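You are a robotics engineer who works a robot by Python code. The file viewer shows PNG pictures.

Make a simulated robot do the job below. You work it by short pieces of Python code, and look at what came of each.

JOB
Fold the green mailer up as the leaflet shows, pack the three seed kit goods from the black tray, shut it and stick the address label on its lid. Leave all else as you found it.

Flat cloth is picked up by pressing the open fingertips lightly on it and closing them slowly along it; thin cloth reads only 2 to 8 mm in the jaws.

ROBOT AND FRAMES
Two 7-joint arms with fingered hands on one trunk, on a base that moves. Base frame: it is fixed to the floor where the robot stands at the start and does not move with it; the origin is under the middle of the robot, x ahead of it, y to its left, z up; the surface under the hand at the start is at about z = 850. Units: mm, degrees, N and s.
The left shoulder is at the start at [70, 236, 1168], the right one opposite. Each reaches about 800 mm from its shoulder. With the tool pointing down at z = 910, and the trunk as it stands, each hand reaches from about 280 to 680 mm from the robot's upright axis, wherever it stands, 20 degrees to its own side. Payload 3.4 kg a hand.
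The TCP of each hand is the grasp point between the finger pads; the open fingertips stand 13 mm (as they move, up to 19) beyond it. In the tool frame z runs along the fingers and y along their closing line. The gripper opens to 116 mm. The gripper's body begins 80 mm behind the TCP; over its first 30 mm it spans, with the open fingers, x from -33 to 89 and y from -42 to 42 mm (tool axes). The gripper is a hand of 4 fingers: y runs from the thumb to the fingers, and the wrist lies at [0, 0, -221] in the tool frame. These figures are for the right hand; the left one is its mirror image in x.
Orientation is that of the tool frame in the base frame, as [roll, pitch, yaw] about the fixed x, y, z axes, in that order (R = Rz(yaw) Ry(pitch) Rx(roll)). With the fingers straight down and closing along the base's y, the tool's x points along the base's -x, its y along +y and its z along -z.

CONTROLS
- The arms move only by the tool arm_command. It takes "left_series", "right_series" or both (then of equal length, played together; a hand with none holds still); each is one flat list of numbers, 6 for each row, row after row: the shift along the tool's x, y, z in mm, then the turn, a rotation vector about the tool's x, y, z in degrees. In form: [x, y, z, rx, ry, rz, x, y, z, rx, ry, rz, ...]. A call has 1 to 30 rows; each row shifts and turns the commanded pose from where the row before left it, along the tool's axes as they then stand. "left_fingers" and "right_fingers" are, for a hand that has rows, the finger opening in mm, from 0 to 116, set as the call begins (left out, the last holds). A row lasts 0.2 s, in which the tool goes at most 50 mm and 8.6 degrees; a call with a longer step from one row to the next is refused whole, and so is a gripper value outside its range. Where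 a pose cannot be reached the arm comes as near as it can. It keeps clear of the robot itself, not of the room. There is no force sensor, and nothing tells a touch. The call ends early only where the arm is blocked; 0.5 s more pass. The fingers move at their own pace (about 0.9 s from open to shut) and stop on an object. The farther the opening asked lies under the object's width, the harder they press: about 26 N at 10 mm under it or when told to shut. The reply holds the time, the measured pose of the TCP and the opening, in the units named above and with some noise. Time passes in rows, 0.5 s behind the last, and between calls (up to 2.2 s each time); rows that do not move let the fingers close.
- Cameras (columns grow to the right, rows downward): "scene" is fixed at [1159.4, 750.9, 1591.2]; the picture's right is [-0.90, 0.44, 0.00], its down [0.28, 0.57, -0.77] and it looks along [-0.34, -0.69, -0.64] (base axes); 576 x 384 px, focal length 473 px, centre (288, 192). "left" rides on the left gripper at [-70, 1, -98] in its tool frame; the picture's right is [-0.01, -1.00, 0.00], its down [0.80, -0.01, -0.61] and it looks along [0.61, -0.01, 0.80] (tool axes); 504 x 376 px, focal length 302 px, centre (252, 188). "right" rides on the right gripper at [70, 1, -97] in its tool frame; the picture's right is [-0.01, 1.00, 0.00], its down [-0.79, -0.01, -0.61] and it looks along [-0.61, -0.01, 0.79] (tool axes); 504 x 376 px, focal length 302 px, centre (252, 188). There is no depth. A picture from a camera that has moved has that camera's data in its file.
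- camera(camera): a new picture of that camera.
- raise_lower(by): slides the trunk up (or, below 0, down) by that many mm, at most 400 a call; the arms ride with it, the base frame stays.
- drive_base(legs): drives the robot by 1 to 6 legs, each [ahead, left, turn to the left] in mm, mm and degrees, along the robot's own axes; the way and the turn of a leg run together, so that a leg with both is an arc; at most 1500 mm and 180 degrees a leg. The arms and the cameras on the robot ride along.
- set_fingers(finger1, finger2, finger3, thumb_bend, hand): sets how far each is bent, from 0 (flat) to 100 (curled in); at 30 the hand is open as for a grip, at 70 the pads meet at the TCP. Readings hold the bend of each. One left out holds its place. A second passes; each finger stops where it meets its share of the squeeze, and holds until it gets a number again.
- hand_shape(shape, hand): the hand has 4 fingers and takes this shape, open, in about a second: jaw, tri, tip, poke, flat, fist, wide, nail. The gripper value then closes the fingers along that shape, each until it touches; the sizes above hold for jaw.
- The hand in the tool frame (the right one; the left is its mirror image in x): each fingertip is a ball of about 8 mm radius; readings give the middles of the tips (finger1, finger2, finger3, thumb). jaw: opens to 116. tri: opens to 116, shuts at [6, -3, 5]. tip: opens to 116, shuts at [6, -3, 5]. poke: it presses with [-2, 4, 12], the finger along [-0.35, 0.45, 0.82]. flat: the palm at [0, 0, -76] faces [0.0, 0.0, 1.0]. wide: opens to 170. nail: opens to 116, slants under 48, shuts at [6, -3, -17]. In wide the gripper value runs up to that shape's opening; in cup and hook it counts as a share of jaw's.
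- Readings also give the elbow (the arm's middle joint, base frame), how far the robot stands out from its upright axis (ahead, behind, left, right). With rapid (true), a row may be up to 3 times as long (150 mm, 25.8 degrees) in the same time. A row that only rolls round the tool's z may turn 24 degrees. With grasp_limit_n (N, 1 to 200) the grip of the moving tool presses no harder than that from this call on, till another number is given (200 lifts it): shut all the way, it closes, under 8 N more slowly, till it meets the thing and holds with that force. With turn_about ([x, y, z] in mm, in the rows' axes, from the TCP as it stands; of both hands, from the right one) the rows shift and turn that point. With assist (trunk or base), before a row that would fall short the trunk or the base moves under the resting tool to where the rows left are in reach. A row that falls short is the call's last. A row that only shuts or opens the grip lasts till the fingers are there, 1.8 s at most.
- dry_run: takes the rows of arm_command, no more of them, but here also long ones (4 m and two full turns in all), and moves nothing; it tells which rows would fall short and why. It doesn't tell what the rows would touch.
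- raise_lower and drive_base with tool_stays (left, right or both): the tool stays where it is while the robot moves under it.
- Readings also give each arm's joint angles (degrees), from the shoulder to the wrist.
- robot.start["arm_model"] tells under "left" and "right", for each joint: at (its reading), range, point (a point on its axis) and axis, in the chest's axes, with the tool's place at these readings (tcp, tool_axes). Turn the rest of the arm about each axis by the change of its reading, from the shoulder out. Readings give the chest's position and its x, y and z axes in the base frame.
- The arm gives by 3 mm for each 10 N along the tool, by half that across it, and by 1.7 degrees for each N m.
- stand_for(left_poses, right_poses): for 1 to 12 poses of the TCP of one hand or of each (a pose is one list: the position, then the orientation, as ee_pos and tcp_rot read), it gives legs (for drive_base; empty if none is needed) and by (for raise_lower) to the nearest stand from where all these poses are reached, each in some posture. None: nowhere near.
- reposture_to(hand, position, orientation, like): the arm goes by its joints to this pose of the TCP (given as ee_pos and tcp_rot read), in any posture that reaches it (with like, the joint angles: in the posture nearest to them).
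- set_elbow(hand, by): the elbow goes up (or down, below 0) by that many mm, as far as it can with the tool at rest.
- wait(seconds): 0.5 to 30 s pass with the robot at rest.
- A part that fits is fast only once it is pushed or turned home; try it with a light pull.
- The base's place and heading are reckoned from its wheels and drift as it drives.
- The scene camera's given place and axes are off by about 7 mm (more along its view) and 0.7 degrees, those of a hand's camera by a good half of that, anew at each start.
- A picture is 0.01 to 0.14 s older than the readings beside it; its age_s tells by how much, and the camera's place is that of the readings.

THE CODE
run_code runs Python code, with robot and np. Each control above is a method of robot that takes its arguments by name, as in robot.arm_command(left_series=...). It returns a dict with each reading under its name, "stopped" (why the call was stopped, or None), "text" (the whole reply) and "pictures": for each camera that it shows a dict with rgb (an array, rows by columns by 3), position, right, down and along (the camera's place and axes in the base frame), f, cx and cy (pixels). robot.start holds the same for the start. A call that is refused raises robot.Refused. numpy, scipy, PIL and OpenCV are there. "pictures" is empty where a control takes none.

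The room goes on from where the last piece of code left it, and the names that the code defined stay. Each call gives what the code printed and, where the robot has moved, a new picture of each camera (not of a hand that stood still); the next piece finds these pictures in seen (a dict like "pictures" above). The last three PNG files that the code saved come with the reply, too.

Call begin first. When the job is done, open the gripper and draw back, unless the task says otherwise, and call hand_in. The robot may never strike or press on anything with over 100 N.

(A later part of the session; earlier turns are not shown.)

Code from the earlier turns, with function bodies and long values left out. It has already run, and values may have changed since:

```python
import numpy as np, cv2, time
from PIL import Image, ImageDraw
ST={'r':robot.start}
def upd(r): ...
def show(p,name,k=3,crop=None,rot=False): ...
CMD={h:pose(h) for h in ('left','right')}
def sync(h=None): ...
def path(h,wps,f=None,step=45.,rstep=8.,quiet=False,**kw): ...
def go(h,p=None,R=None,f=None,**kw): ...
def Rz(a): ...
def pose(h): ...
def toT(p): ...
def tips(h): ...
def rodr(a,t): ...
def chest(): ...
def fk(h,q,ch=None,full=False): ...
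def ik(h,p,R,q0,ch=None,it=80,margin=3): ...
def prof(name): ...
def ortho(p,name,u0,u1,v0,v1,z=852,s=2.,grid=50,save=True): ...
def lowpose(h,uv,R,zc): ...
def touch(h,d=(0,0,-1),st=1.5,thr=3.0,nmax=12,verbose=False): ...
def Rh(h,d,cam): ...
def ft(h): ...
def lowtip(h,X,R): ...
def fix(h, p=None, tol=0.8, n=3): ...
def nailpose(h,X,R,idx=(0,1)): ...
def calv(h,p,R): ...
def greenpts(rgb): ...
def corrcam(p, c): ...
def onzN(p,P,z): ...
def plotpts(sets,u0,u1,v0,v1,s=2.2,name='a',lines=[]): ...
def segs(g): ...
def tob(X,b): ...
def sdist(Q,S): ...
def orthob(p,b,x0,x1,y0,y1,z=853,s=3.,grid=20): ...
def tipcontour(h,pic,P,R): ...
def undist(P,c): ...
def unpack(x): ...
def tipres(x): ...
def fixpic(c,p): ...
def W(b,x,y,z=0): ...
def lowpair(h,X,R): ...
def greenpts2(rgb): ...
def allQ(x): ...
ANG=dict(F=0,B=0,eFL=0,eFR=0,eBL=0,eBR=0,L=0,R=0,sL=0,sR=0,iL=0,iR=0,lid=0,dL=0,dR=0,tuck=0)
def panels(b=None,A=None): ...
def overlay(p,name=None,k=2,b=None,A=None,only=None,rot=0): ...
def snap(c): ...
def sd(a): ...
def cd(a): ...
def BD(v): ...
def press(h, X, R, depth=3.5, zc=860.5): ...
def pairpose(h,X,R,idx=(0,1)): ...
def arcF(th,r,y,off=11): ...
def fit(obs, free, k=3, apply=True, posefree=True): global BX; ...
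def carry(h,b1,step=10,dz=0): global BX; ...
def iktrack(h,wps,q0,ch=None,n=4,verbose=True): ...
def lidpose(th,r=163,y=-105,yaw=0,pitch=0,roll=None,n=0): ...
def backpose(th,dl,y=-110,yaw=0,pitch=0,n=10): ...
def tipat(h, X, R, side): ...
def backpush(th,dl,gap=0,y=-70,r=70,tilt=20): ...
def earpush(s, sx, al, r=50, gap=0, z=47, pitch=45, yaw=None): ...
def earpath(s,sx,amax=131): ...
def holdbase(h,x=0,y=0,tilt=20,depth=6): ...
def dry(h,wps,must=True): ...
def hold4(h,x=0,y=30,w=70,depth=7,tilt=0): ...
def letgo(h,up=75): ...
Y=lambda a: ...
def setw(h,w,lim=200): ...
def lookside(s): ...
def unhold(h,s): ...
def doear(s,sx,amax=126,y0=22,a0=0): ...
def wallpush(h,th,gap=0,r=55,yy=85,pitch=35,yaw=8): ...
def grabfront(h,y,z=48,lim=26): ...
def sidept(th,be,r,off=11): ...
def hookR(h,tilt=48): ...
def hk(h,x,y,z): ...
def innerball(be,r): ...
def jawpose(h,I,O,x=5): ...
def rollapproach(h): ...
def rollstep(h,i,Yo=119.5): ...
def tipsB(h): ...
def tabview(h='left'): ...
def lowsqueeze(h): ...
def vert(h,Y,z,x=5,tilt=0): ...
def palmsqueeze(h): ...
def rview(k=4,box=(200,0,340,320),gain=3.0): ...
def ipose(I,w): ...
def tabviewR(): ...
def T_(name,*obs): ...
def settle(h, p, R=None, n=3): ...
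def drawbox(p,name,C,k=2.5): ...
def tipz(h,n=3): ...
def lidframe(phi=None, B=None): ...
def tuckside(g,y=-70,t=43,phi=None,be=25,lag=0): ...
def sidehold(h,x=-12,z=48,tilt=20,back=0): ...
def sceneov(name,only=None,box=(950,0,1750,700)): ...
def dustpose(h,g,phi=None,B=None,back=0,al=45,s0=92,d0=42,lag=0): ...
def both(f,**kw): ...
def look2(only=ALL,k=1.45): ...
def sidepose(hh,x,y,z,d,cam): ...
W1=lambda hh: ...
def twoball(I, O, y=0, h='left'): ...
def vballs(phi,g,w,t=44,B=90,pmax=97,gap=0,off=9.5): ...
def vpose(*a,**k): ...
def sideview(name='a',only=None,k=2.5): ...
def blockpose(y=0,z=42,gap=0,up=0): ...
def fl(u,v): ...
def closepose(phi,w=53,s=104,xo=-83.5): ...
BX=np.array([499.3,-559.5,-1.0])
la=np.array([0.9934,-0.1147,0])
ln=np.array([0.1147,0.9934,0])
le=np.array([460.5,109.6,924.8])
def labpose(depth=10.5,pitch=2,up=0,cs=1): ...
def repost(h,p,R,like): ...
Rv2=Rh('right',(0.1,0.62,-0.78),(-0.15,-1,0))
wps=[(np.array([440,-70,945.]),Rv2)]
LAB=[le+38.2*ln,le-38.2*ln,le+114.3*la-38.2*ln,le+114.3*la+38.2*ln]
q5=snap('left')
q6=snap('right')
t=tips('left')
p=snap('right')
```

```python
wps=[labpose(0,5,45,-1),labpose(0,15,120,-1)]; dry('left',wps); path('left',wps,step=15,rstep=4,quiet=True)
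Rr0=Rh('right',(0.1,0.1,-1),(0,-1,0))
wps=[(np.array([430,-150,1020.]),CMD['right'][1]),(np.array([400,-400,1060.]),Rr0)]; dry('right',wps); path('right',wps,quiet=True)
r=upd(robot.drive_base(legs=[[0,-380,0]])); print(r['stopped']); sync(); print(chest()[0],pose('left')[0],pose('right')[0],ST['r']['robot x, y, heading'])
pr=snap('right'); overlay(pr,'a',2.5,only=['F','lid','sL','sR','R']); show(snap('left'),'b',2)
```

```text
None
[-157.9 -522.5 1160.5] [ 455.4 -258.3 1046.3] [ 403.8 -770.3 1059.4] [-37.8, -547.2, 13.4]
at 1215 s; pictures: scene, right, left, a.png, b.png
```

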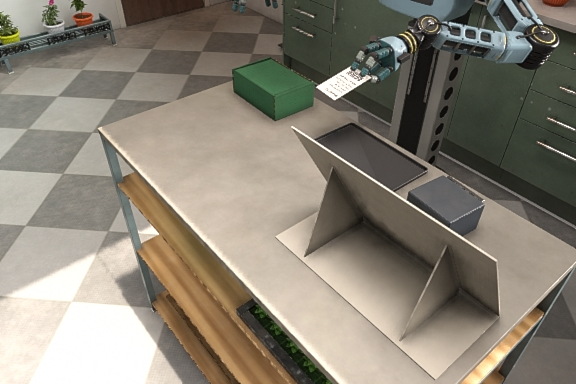

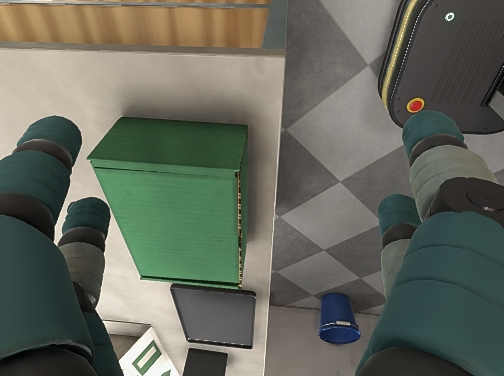

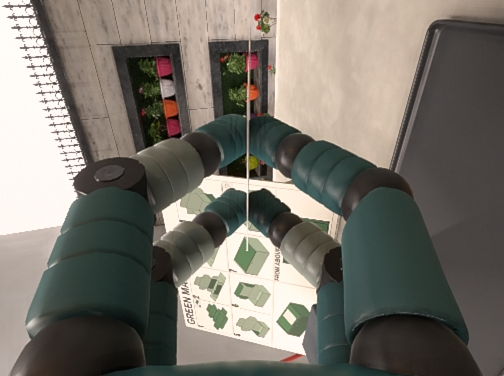

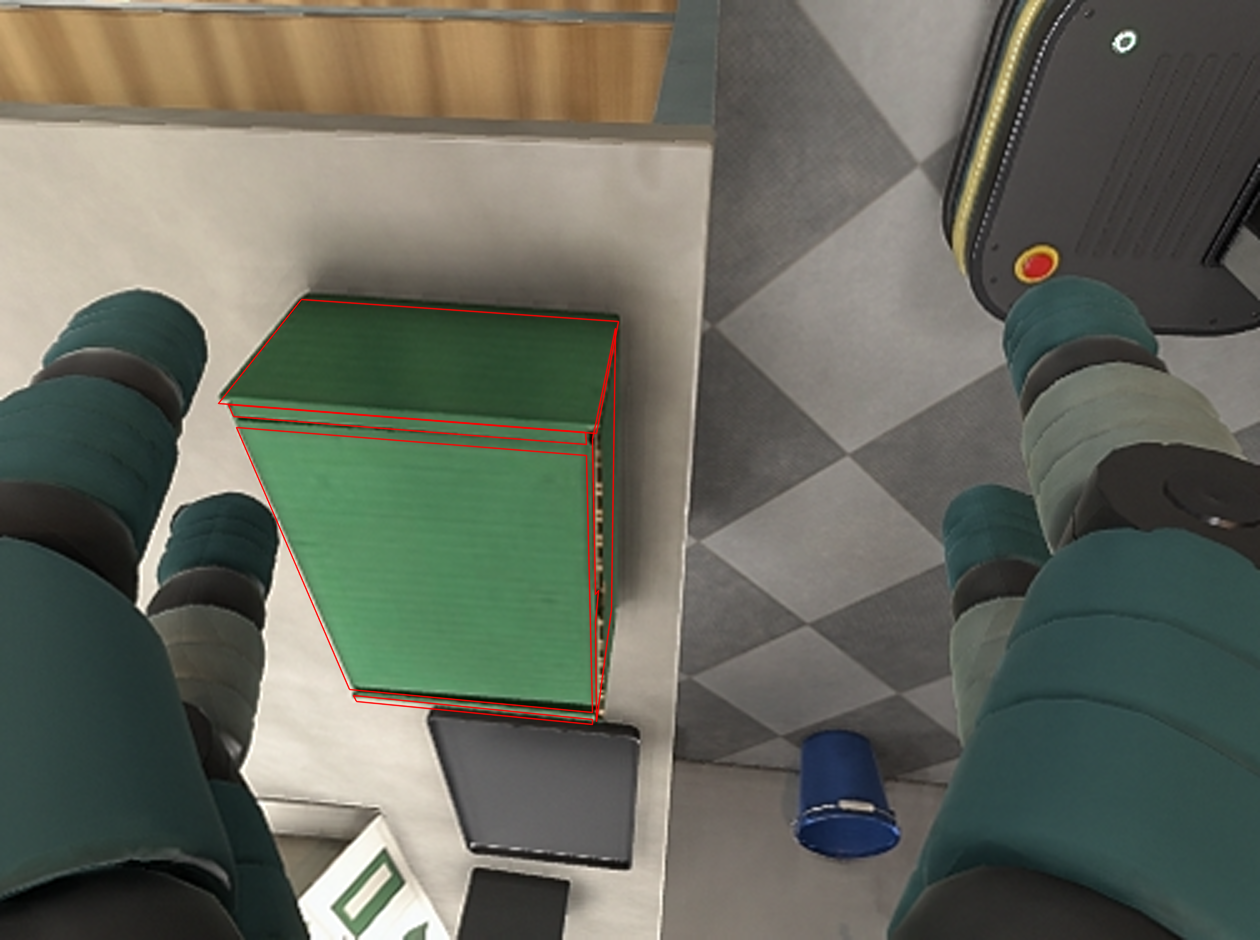

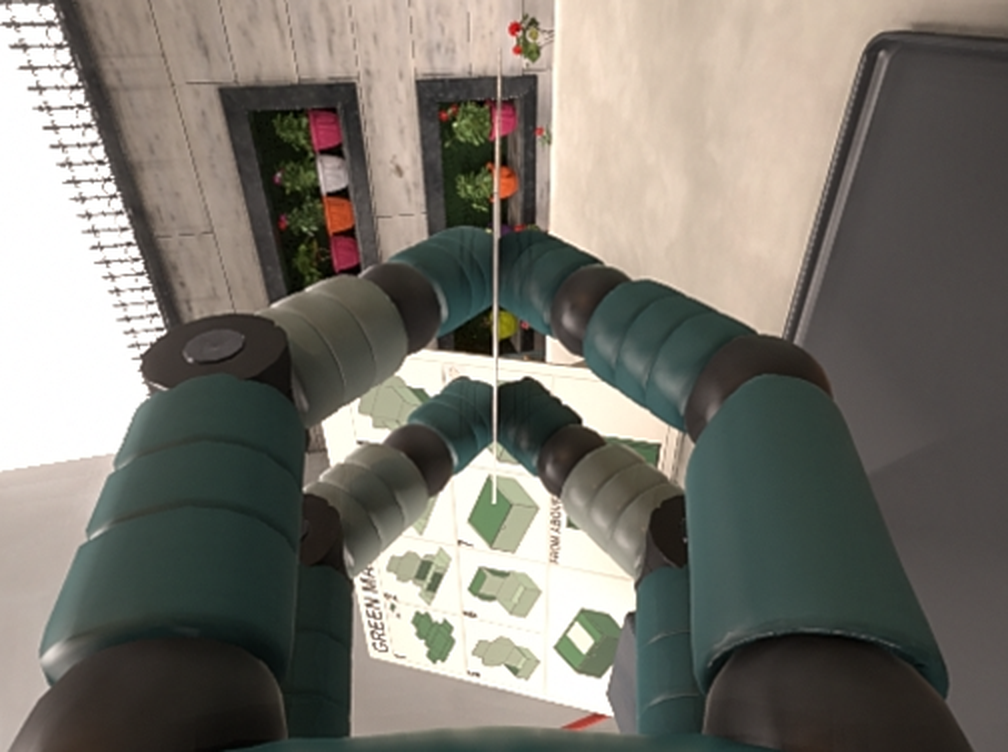

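```python
print(BX, ANG)
print(pose('left'), pose('right'))
```

```text
[ 499.3 -559.5   -1. ] {'F': 90, 'B': 91, 'eFL': 90, 'eFR': 90, 'eBL': 90, 'eBR': 90, 'L': 90, 'R': 90, 'sL': 90, 'sR': 90, 'iL': 90, 'iR': 90, 'lid': 89, 'dL': 88, 'dR': 88, 'tuck': 90}
(array([ 455.4, -258.3, 1046.3]), array([[ 0.1,  0.3,  1. ],
       [ 1. , -0. , -0.1],
       [ 0. ,  1. , -0.3]])) (array([ 403.8, -770.3, 1059.4]), array([[ 0. , -1. ,  0.1],
       [-1. , -0. ,  0.1],
       [-0.1, -0.1, -1. ]]))
at 1215 s; pictures: none, as the robot has not moved
```

```python
np.set_printoptions(precision=2,suppress=True)
ps=snap('scene'); show(ps,'a',2.5)
pl=snap('left'); show(pl,'b',2.5)
pr=snap('right'); overlay(pr,'c',2.5,only=['lid','F','L','R'])
print(ST['r']['text'] if 'text' in ST['r'] else '')
```

```text
clock: 1215.0
left_ee_pos: [501.6, -150.1, 1046.3]
left_tcp_rot: [104.9, 0.0, 96.9]
left_gripper_width: 0.2
left_shape: jaw
left_bend: [71.0, 71.0, 71.0, 71.0]
left_fingertips: [[-19.2, 5.5, 4.7], [19.3, 5.9, 5.2], [18.5, -5.2, 4.6], [-18.1, -5.3, 4.2]]
left_joint angles: [37.5, 64.2, -41.4, 119.5, 13.6, -44.7, 60.1]
left_elbow: [16.7, -45.4, 1062.6]
right_ee_pos: [565.6, -660.7, 1059.4]
right_tcp_rot: [-174.2, 5.7, -76.1]
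right_gripper_width: 115.6
right_shape: jaw
right_bend: [30.0, 30.0, 30.0, 30.0]
right_fingertips: [[18.7, 65.8, 5.7], [-19.3, 65.9, 4.1], [-19.1, -66.1, 3.8], [18.5, -65.6, 5.4]]
right_joint angles: [119.4, 43.6, -113.2, 78.2, -67.3, 84.4, 30.2]
right_elbow: [311.9, -878.8, 1256.1]
trunk travel left (down, up): [-667.0, 273.0]
robot x, y, heading: [-37.8, -547.2, 13.4]
stands out: [641.0, 263.0, 551.0, 477.0]
chest position: [-37.3, -544.6, 1160.5]
chest axes: [[0.9732, 0.23, -0.0028], [-0.23, 0.9732, -0.0016], [0.0023, 0.0022, 1.0]]
at 1215 s; pictures: a.png, b.png, c.png
```

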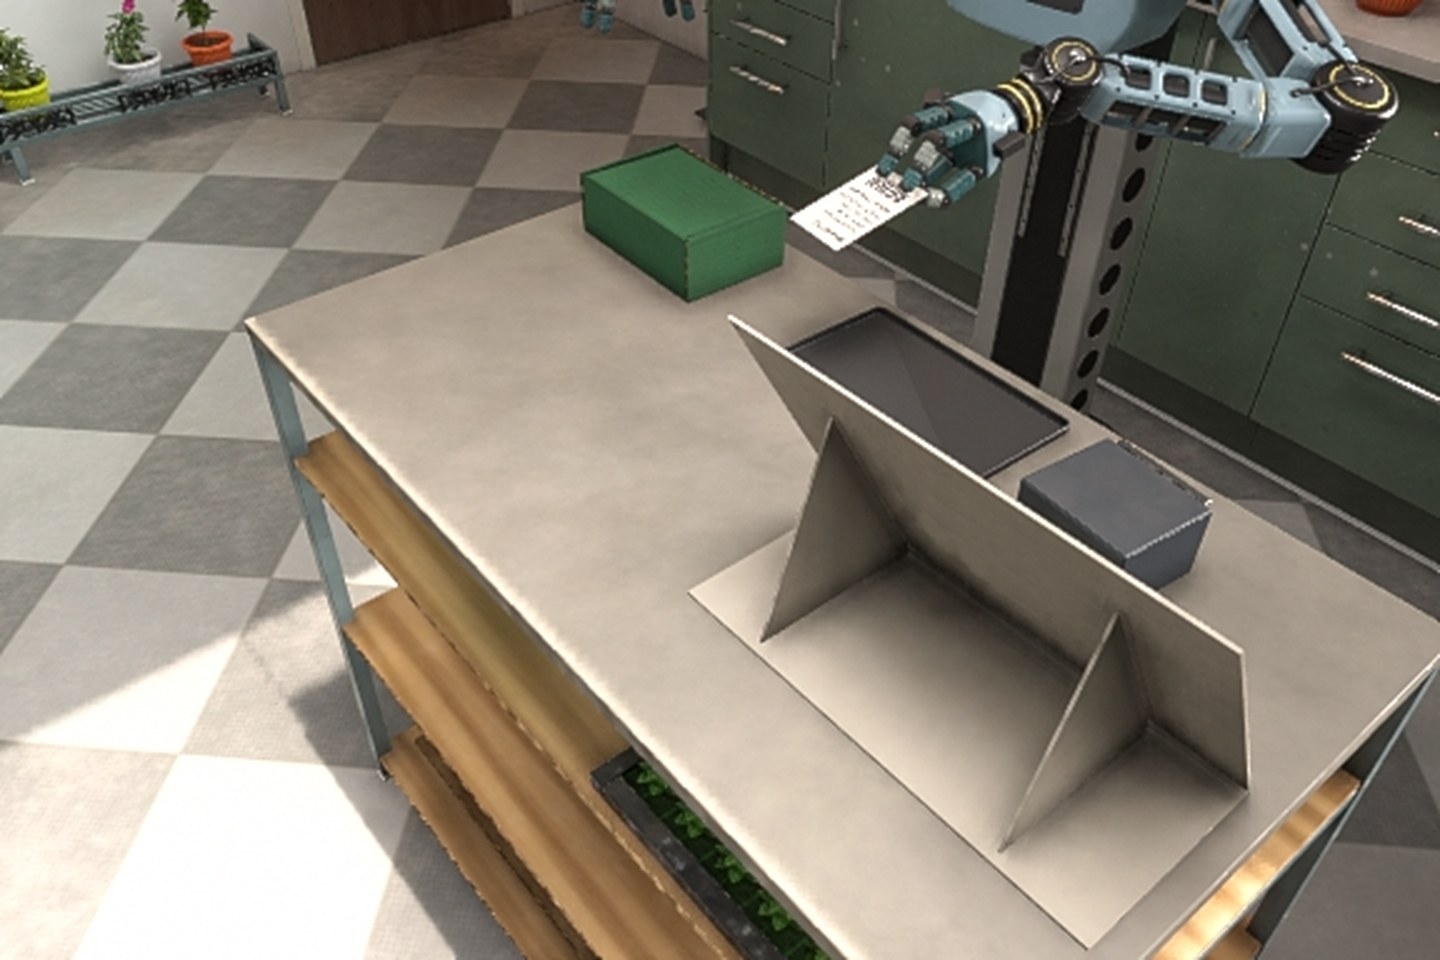

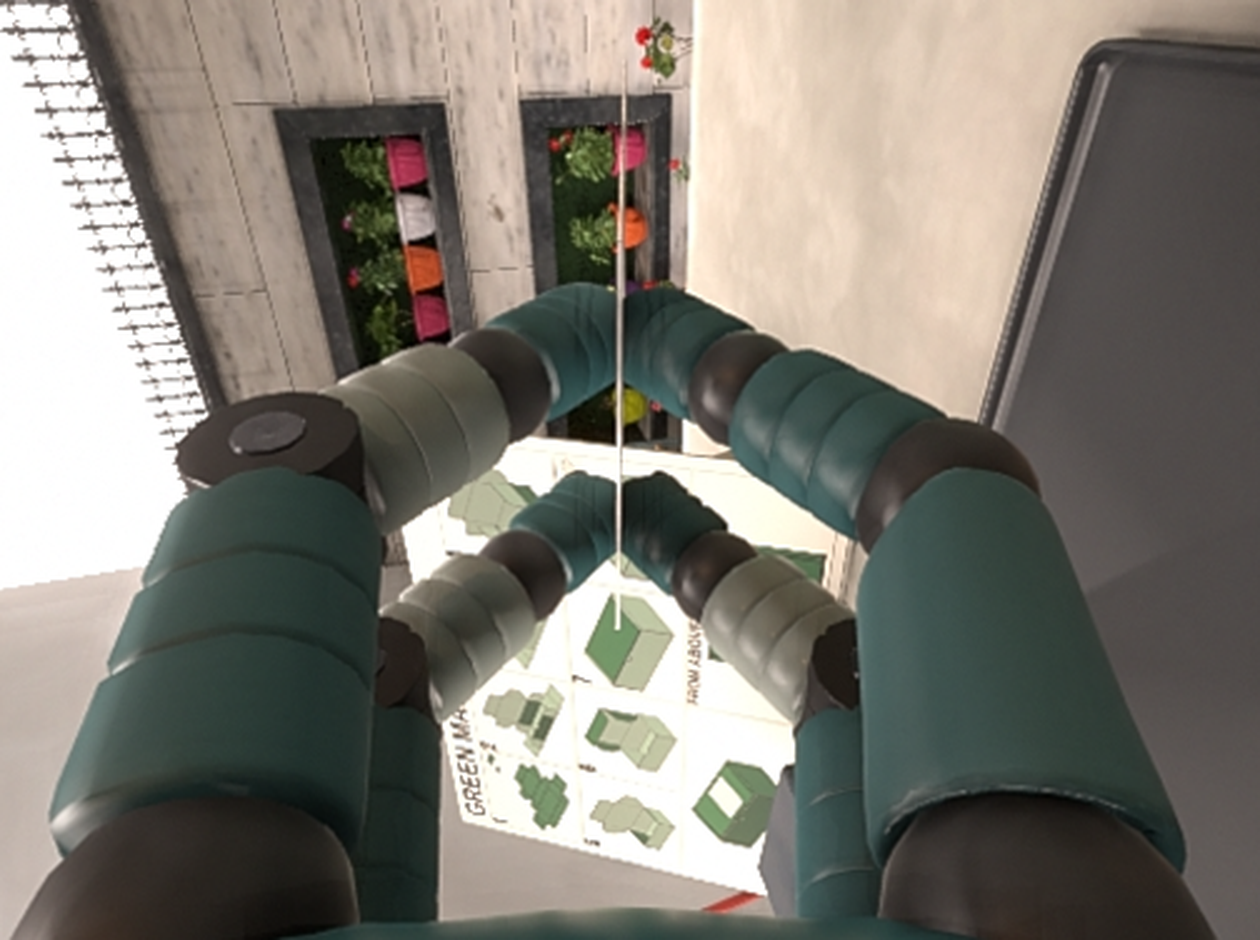

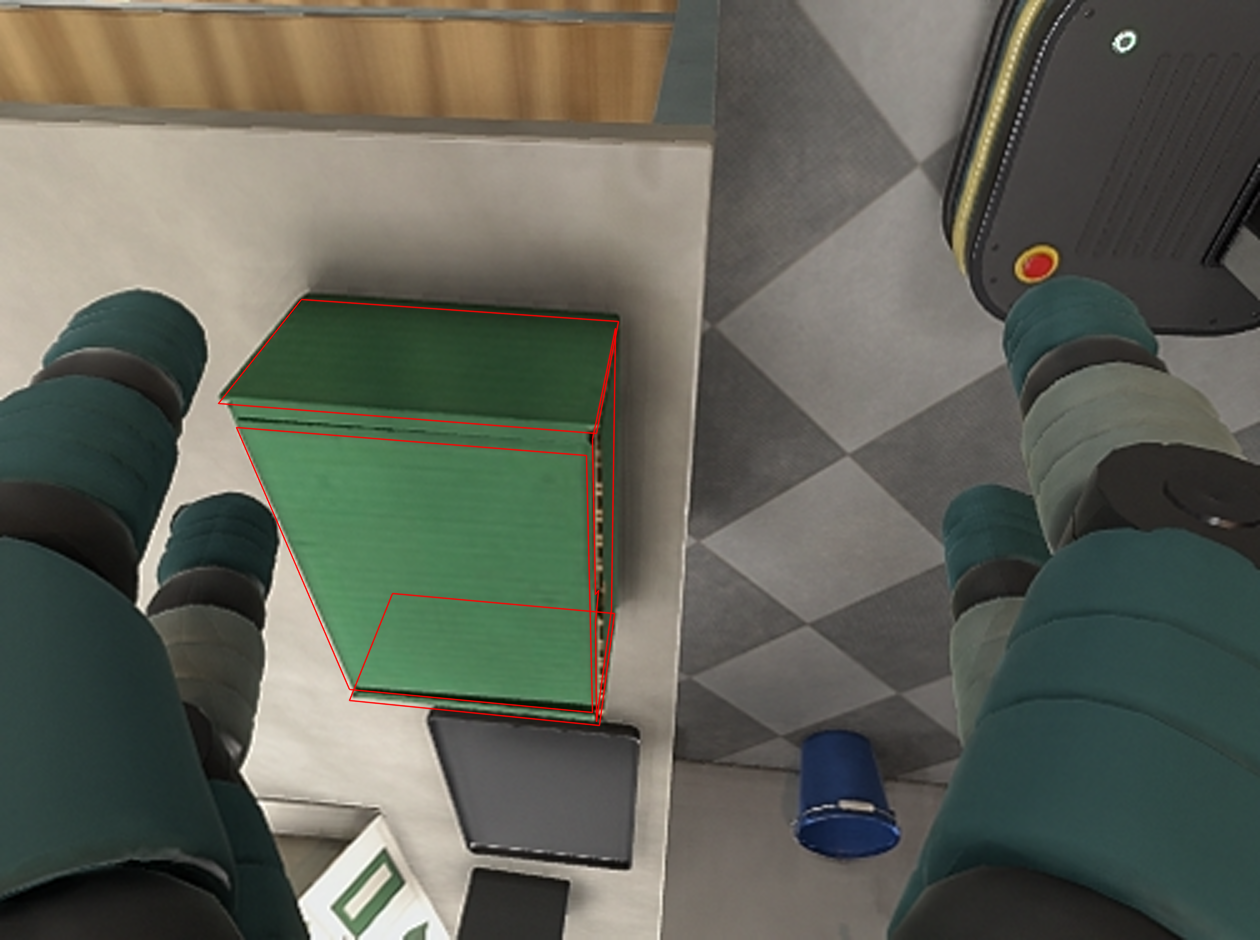

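```python
LF=111.0
def lidlab(pitch=22,up=0,xfar=57,y=-21.4,back=0,yaw=0):
    R=Rh('left',BD(Rz(yaw)@np.array((cd(pitch),0,-sd(pitch)))),BD(Rz(yaw)@np.array((0,-1,0))))
    far=W(BX,xfar-back,y,81+up)
    return far-LF*R[:,2],R
sync('left')
w=[lidlab(22,70)]
print(w[0][0])
dry('left',w)
path('left',w,step=30,rstep=5)
ps=snap('scene'); show(ps,'a',4,crop=(180,0,460,190))
pr=snap('right'); overlay(pr,'c',2.5,only=['lid','F','L','R'])
```

```text
[ 453.02 -580.1  1042.58]
 left: p=[ 455.69 -583.25 1040.3 ] err=[ 2.67 -3.16 -2.28] rerr=[ 0.4  -0.11 -0.2 ] w=0.2 q=[ 57.2   0.2 -62.8  90.1  -9.2 -83.7  62.4]
at 1219 s; pictures: scene, left, a.png, c.png
```

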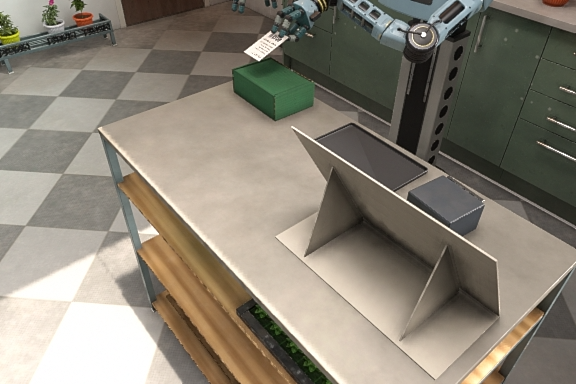

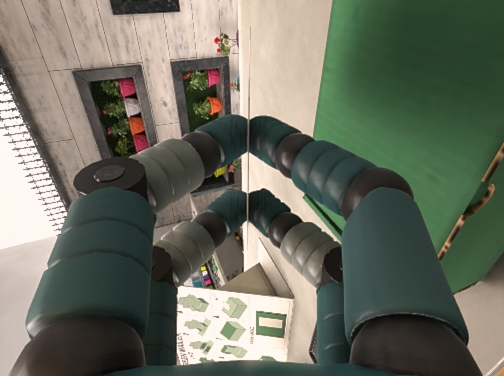

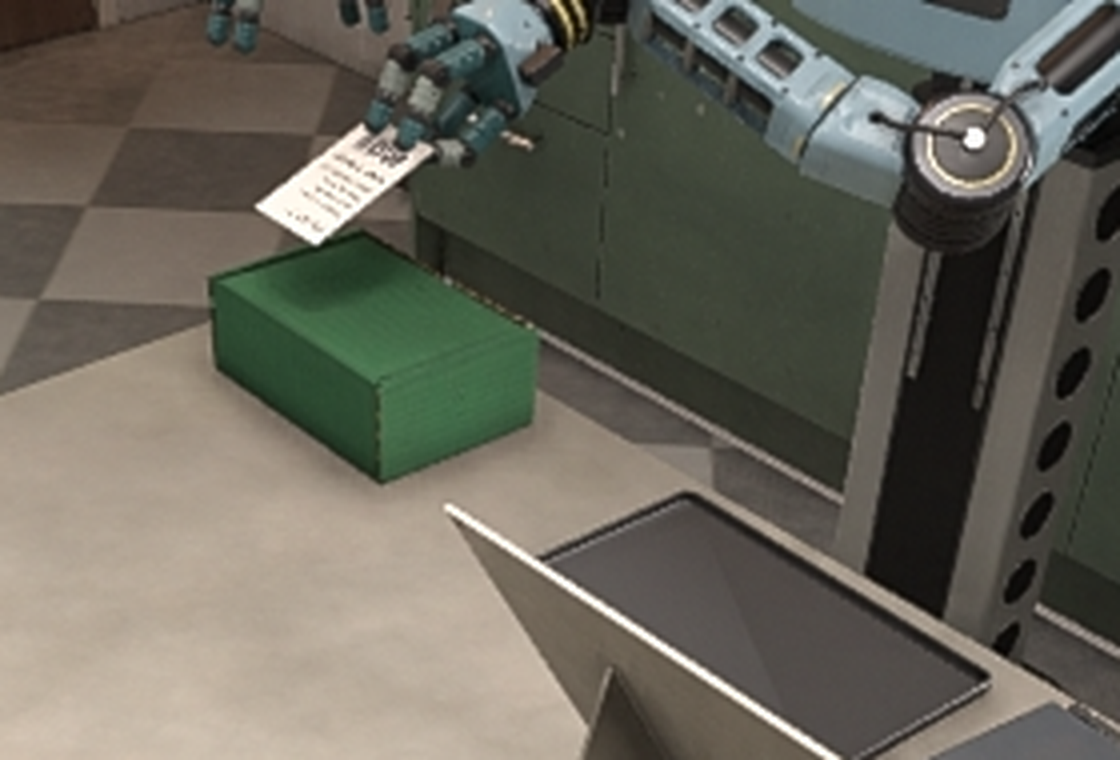

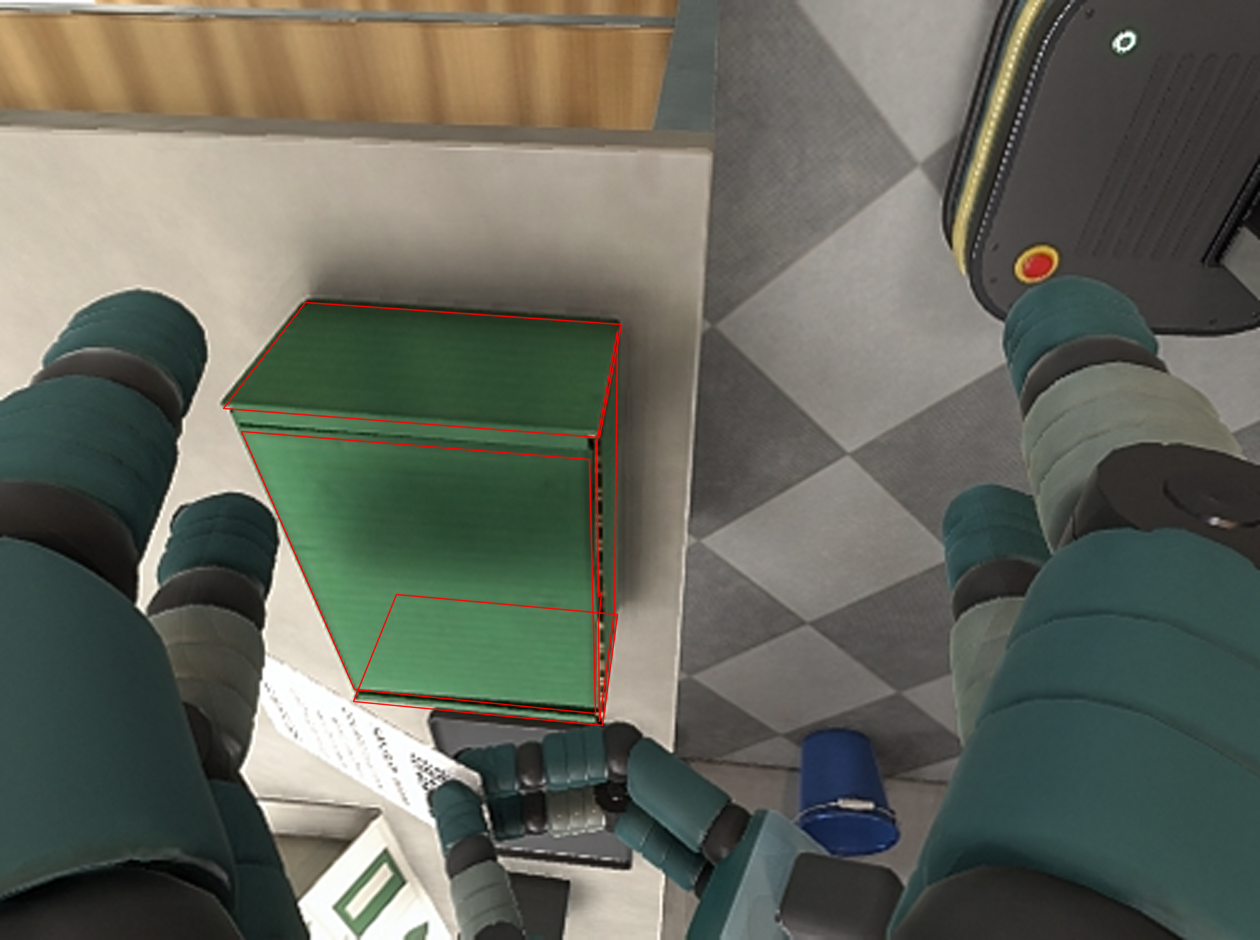

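```python
r=robot.drive_base(legs=[[125,0,0]],tool_stays='both'); upd(r); print(r['stopped']); print(r['text'][:400])
sync()
print(chest()[0], pose('left')[0], pose('right')[0], ST['r']['left_joint angles'], ST['r']['right_joint angles'])
pr=snap('right'); overlay(pr,'c',2.5,only=['lid','F','L','R'])
```

```text
None
clock: 1221.8
left_ee_pos: [569.1, -468.8, 1040.4]
left_tcp_rot: [111.8, -0.3, 101.9]
left_gripper_width: 0.2
left_shape: jaw
left_bend: [71.0, 71.0, 71.0, 71.0]
left_fingertips: [[-19.4, 5.3, 4.0], [19.3, 5.9, 5.2], [18.5, -5.2, 4.6], [-18.1, -5.3, 4.2]]
left_joint angles: [50.8, 2.0, -70.8, 113.7, -15.8, -104.1, 64.9]
left_elbow: [309.8, -240.0, 997.3]
right_ee_pos: [564.0, -663.0, 1057.0]
right
[ -38.47 -524.96 1160.1 ] [ 450.08 -584.02 1040.4 ] [ 401.75 -772.18 1057.  ] [50.8, 2.0, -70.8, 113.7, -15.8, -104.1, 64.9] [130.2, 64.8, -114.4, 113.6, -70.4, 86.9, 45.7]
at 1222 s; pictures: scene, right, left, c.png
```

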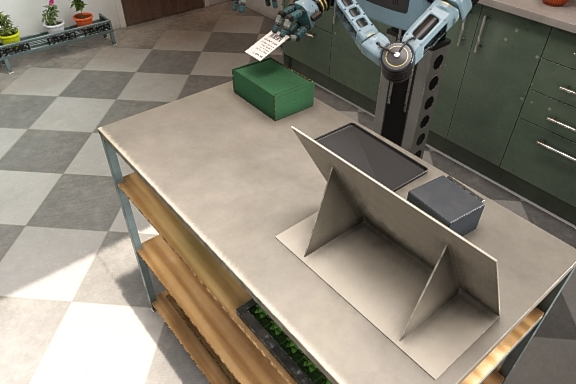

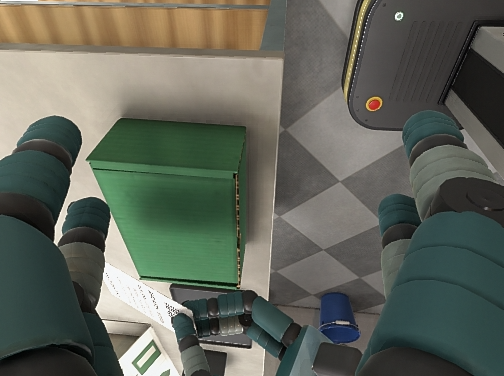

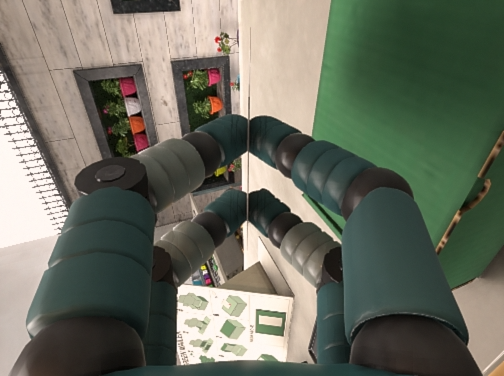

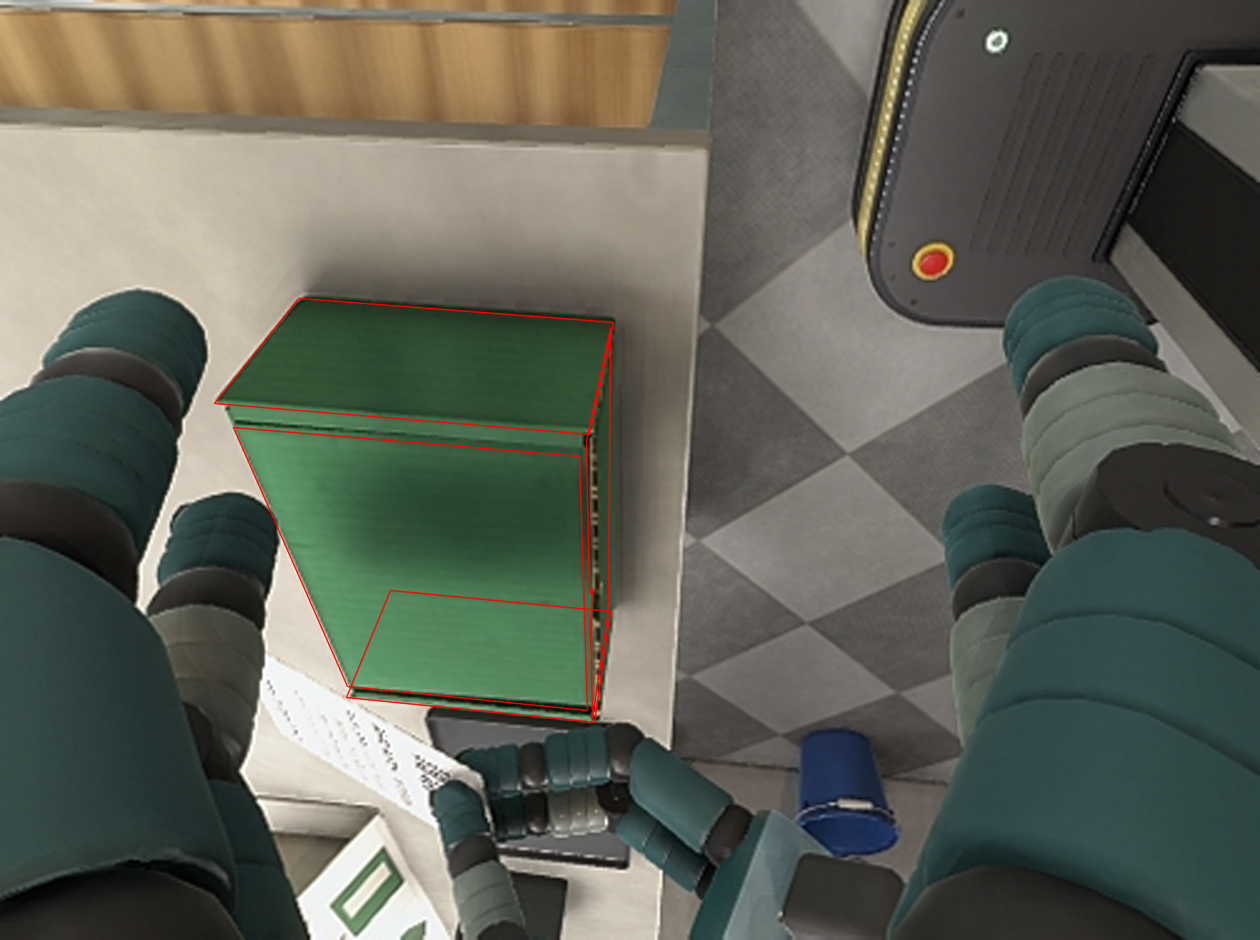

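```python
BX=np.array([497.5,-560.0,-1.0])
print(dry('left',[lidlab(22,20),lidlab(22,0),lidlab(22,8,back=30),lidlab(22,60,back=50)],must=False))
path('left',[lidlab(22,20)],step=25)
RV=Rh('right',(0,0,-1),BD((0,-1,0)))
def pinpose(x=53,y=-20.4,up=0,R=None):
    R=RV if R is None else R
    return W(BX,x,y,81+8+up)-5*R[:,2],R
print(dry('right',[pinpose(20,-140,110),pinpose(53,-20,60),pinpose(53,-20,0)],must=False))
path('right',[pinpose(20,-140,110)],step=35)
pr=snap('right')
def labcorn(R=None,p=None):
    if p is None: p,R=pose('left')
    far=p+LF*R[:,2]+1*R[:,0]; 
    return np.array([far+s*38.2*R[:,0]-t*114.3*R[:,2] for s,t in ((1,0),(-1,0),(-1,1),(1,1))])
def target(): return np.array([W(BX,x,-20.4+y,79.5+x*0.026) for x,y in ((57,38.2),(57,-38.2),(-57,-38.2),(-57,38.2))])
_,P=panels(None,None)
drawbox(pr,'c',[labcorn(),target(),P['lid']])
print(tob(labcorn(),BX), labcorn()[:,2]-850)
```

```text
True
 left: p=[ 451.1  -579.54  991.7 ] err=[-0.11  1.06 -0.88] rerr=[-0.  0.  0.] w=0.2 q=[ 46.2   5.2 -74.2 112.3 -19.3 -99.2  69.1]
True
 right: p=[ 513.4  -701.73 1056.8 ] err=[-1.66 -1.4   2.8 ] rerr=[0.21 0.4  0.1 ] w=115.6 q=[ 117.4   30.6 -111.6   73.8  -65.4   90.4   40.2]
[[ 56.41  18.94]
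 [ 56.41 -57.46]
 [-49.5  -57.46]
 [-49.5   18.94]] [100.24 100.24 143.24 143.24]
at 1224 s; pictures: scene, right, left, c.png
```

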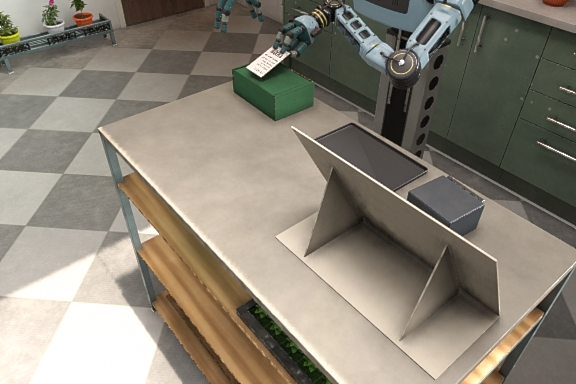

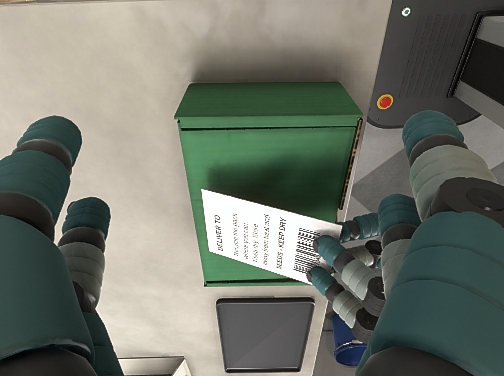

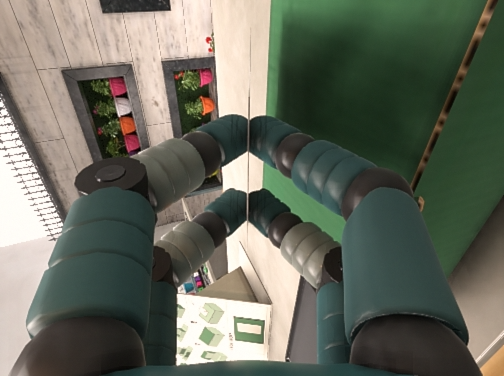

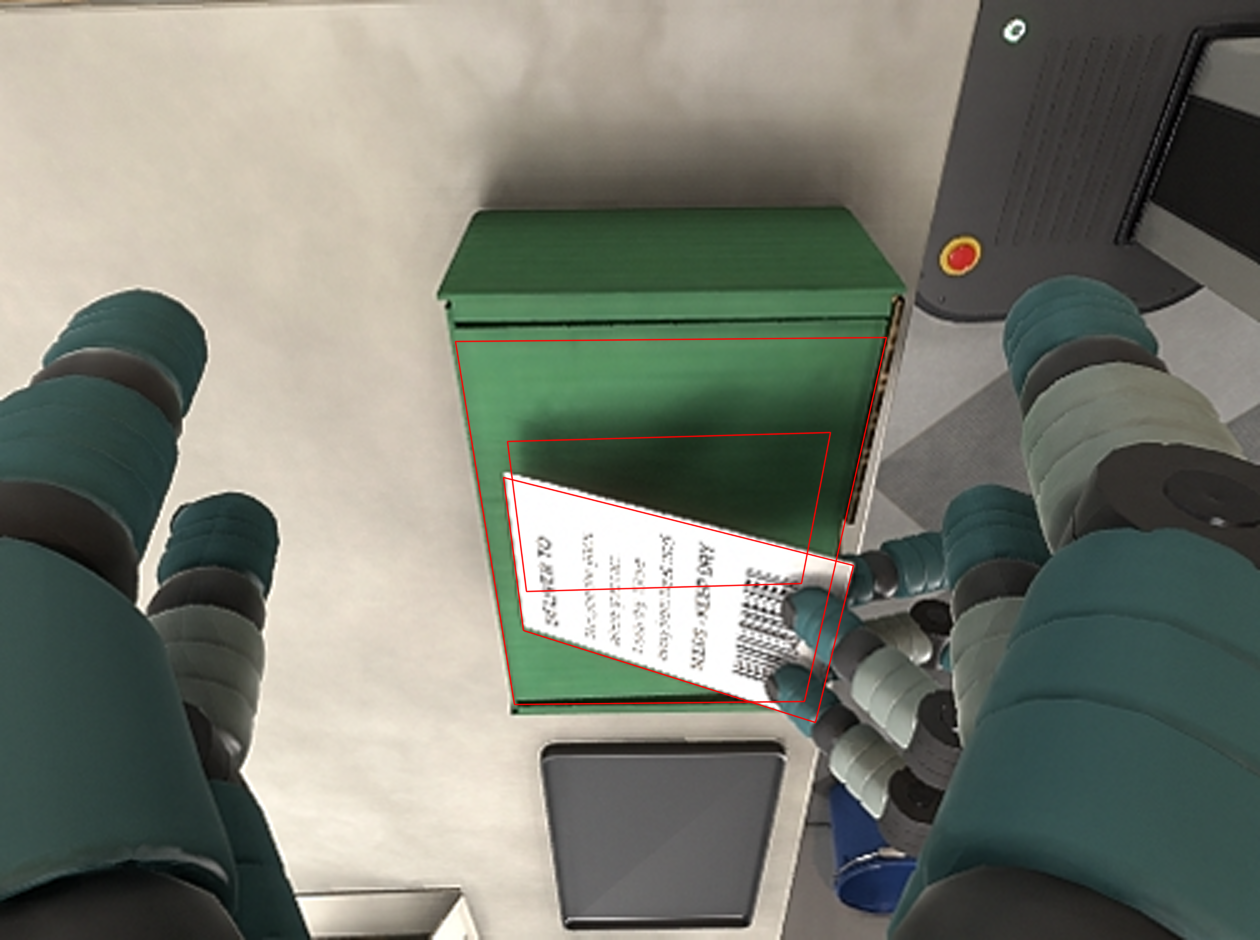

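```python
show(pr,'a',5,crop=(160,70,380,300))
for n in ['lid','R','L','sR','sL','F','B']:
    print(n, np.c_[tob(P[n],BX),P[n][:,2]-850].round(1).tolist())
drawbox(pr,'c',[P[n] for n in ['lid','R','sR','sL']],k=5)
Image.open('c.png').crop((800,350,1900,1500)).save('c.png')
```

```text
lid [[70.1, -97.0, 79.5], [-68.9, -97.0, 79.5], [-68.9, 97.0, 79.5], [70.1, 97.0, 79.5]]
R [[-73.0, -109.0, 2.0], [-73.0, -109.0, 80.0], [73.0, -109.0, 80.0], [73.0, -109.0, 2.0]]
L [[-73.0, 109.0, 2.0], [-73.0, 109.0, 80.0], [73.0, 109.0, 80.0], [73.0, 109.0, 2.0]]
sR [[-69.0, -109.0, 80.0], [-69.0, -103.0, 80.0], [69.0, -103.0, 80.0], [69.0, -109.0, 80.0]]
sL [[-69.0, 109.0, 80.0], [-69.0, 103.0, 80.0], [69.0, 103.0, 80.0], [69.0, 109.0, 80.0]]
F [[-71.5, -105.5, 2.0], [-71.5, -105.5, 79.5], [-71.5, -11.0, 79.5], [-71.5, 0.0, 68.5], [-71.5, 11.0, 79.5], [-71.5, 105.5, 79.5], [-71.5, 105.5, 2.0]]
B [[71.5, -105.5, 2.0], [70.1, -105.5, 79.5], [70.1, 105.5, 79.5], [71.5, 105.5, 2.0]]
at 1224 s; pictures: a.png, c.png
```

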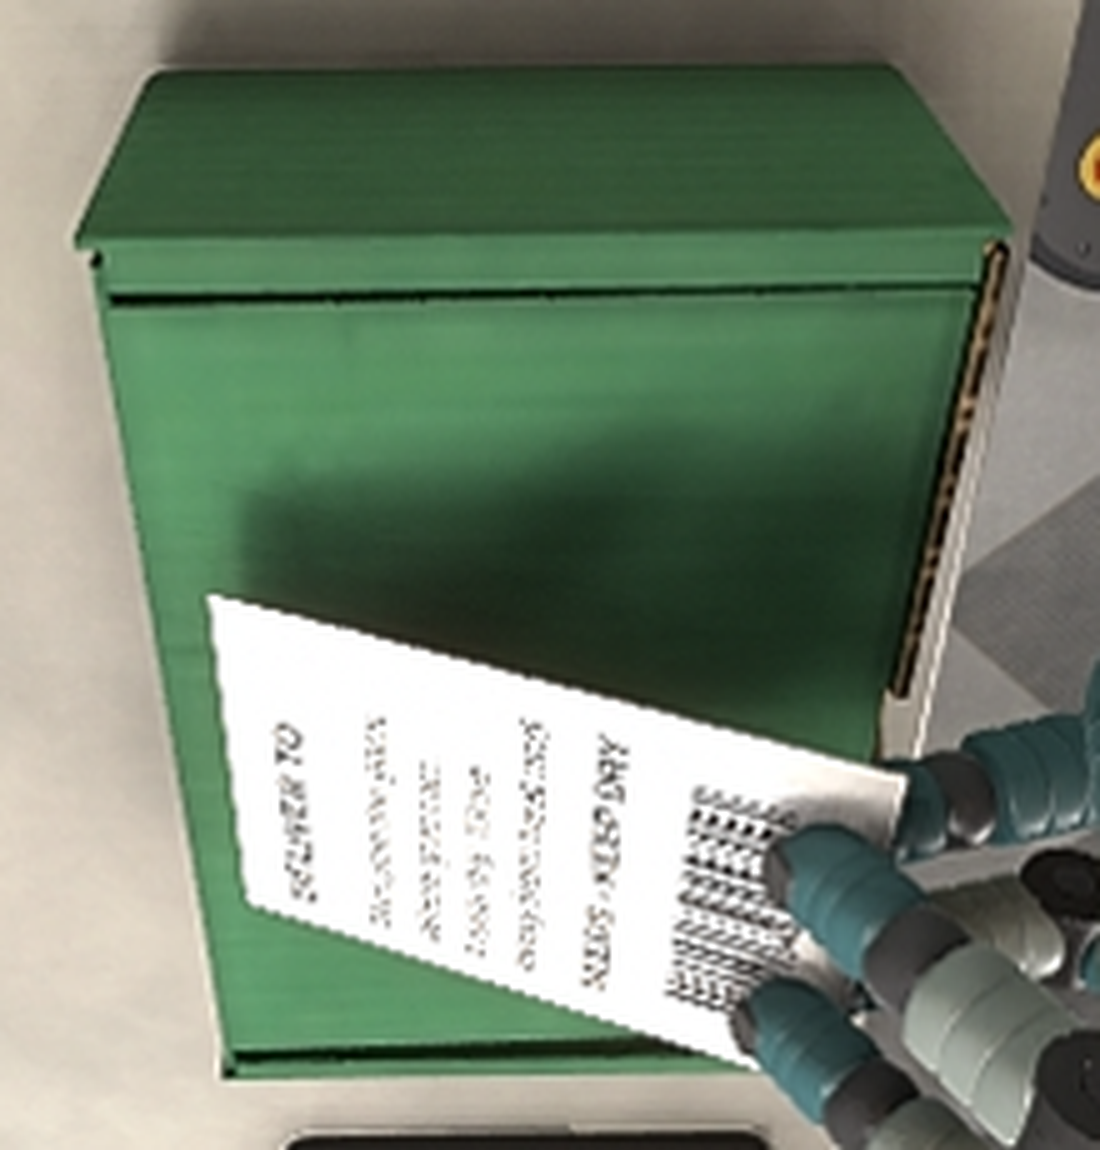

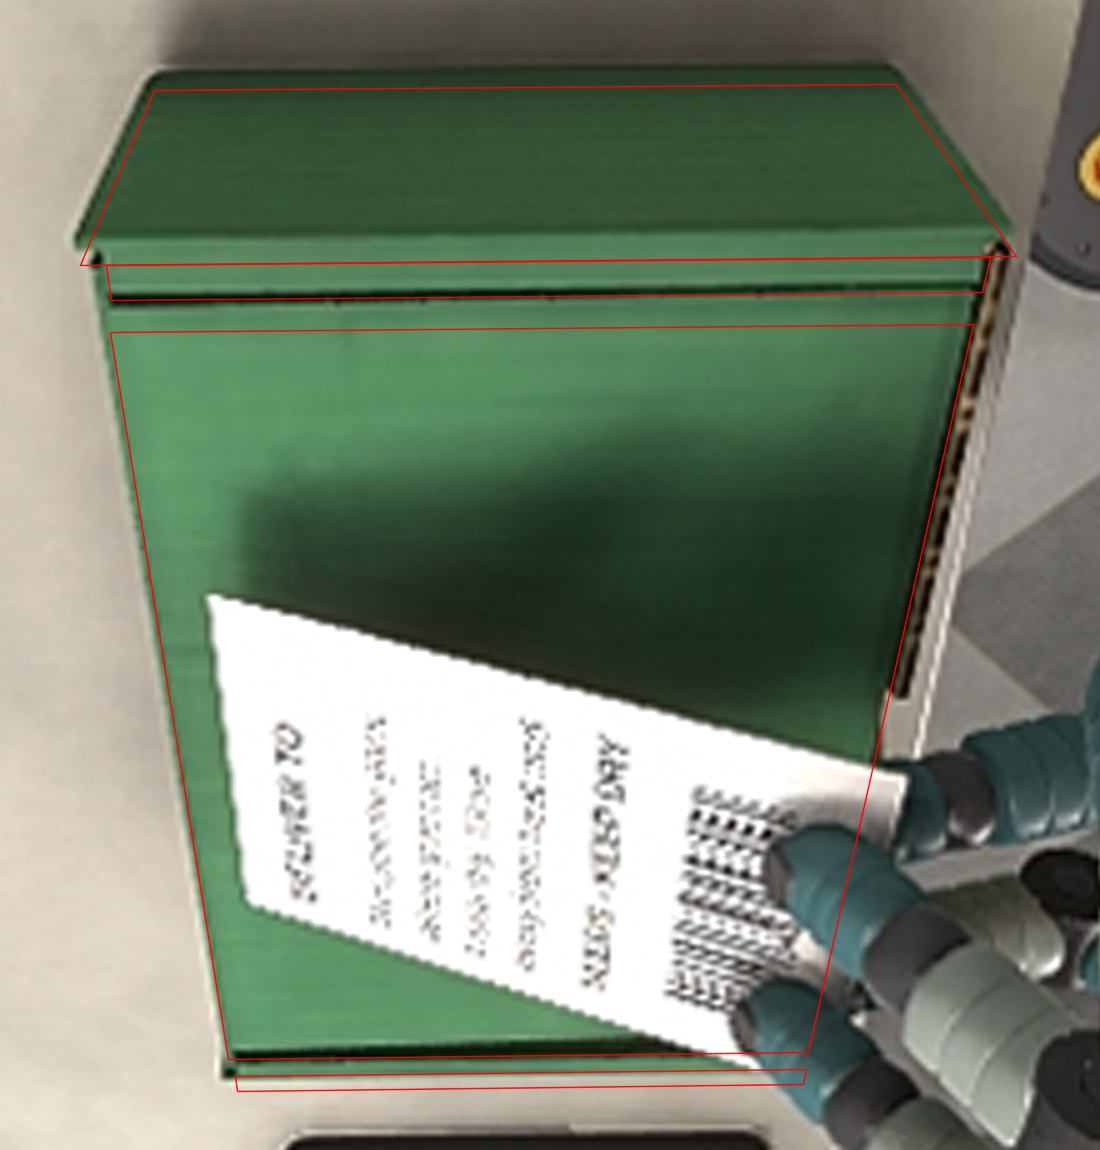

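```python
BX=np.array([497.8,-562.3,-1.0])
path('left',[lidlab(22,6)],step=10)
path('left',[lidlab(22,0)],step=3)
pr=snap('right'); _,P=panels(None,None)
show(pr,'a',5,crop=(160,70,380,300))
drawbox(pr,'c',[labcorn(),target()],k=5)
Image.open('c.png').crop((800,350,1900,1500)).save('c.png')
pl=snap('left'); show(pl,'b',2.5)
print(tob(labcorn(),BX), labcorn()[:,2]-850, tipsB('left'))
```

```text
left: p=[ 452.94 -580.47  976.7 ] err=[ 1.43  2.43 -1.88] rerr=[0.  0.1 0. ] w=0.2 q=[ 44.9   5.6 -75.5 110.9 -20.7 -97.5  70.6]
 left: p=[ 451.82 -580.42  970.5 ] err=[ 0.31  2.48 -2.08] rerr=[0.  0.1 0. ] w=0.2 q=[ 44.4   5.7 -75.9 110.5 -21.2 -96.9  71.2]
[[ 57.19  20.28]
 [ 57.19 -56.12]
 [-48.71 -56.12]
 [-48.71  20.28]] [ 78.74  78.74 121.74 121.74] [[-39.95 -38.32 123.91]
 [-38.61   0.38 124.01]
 [-43.35  -0.42 113.95]
 [-43.75 -37.02 114.01]]
at 1226 s; pictures: scene, left, a.png, c.png, b.png
```

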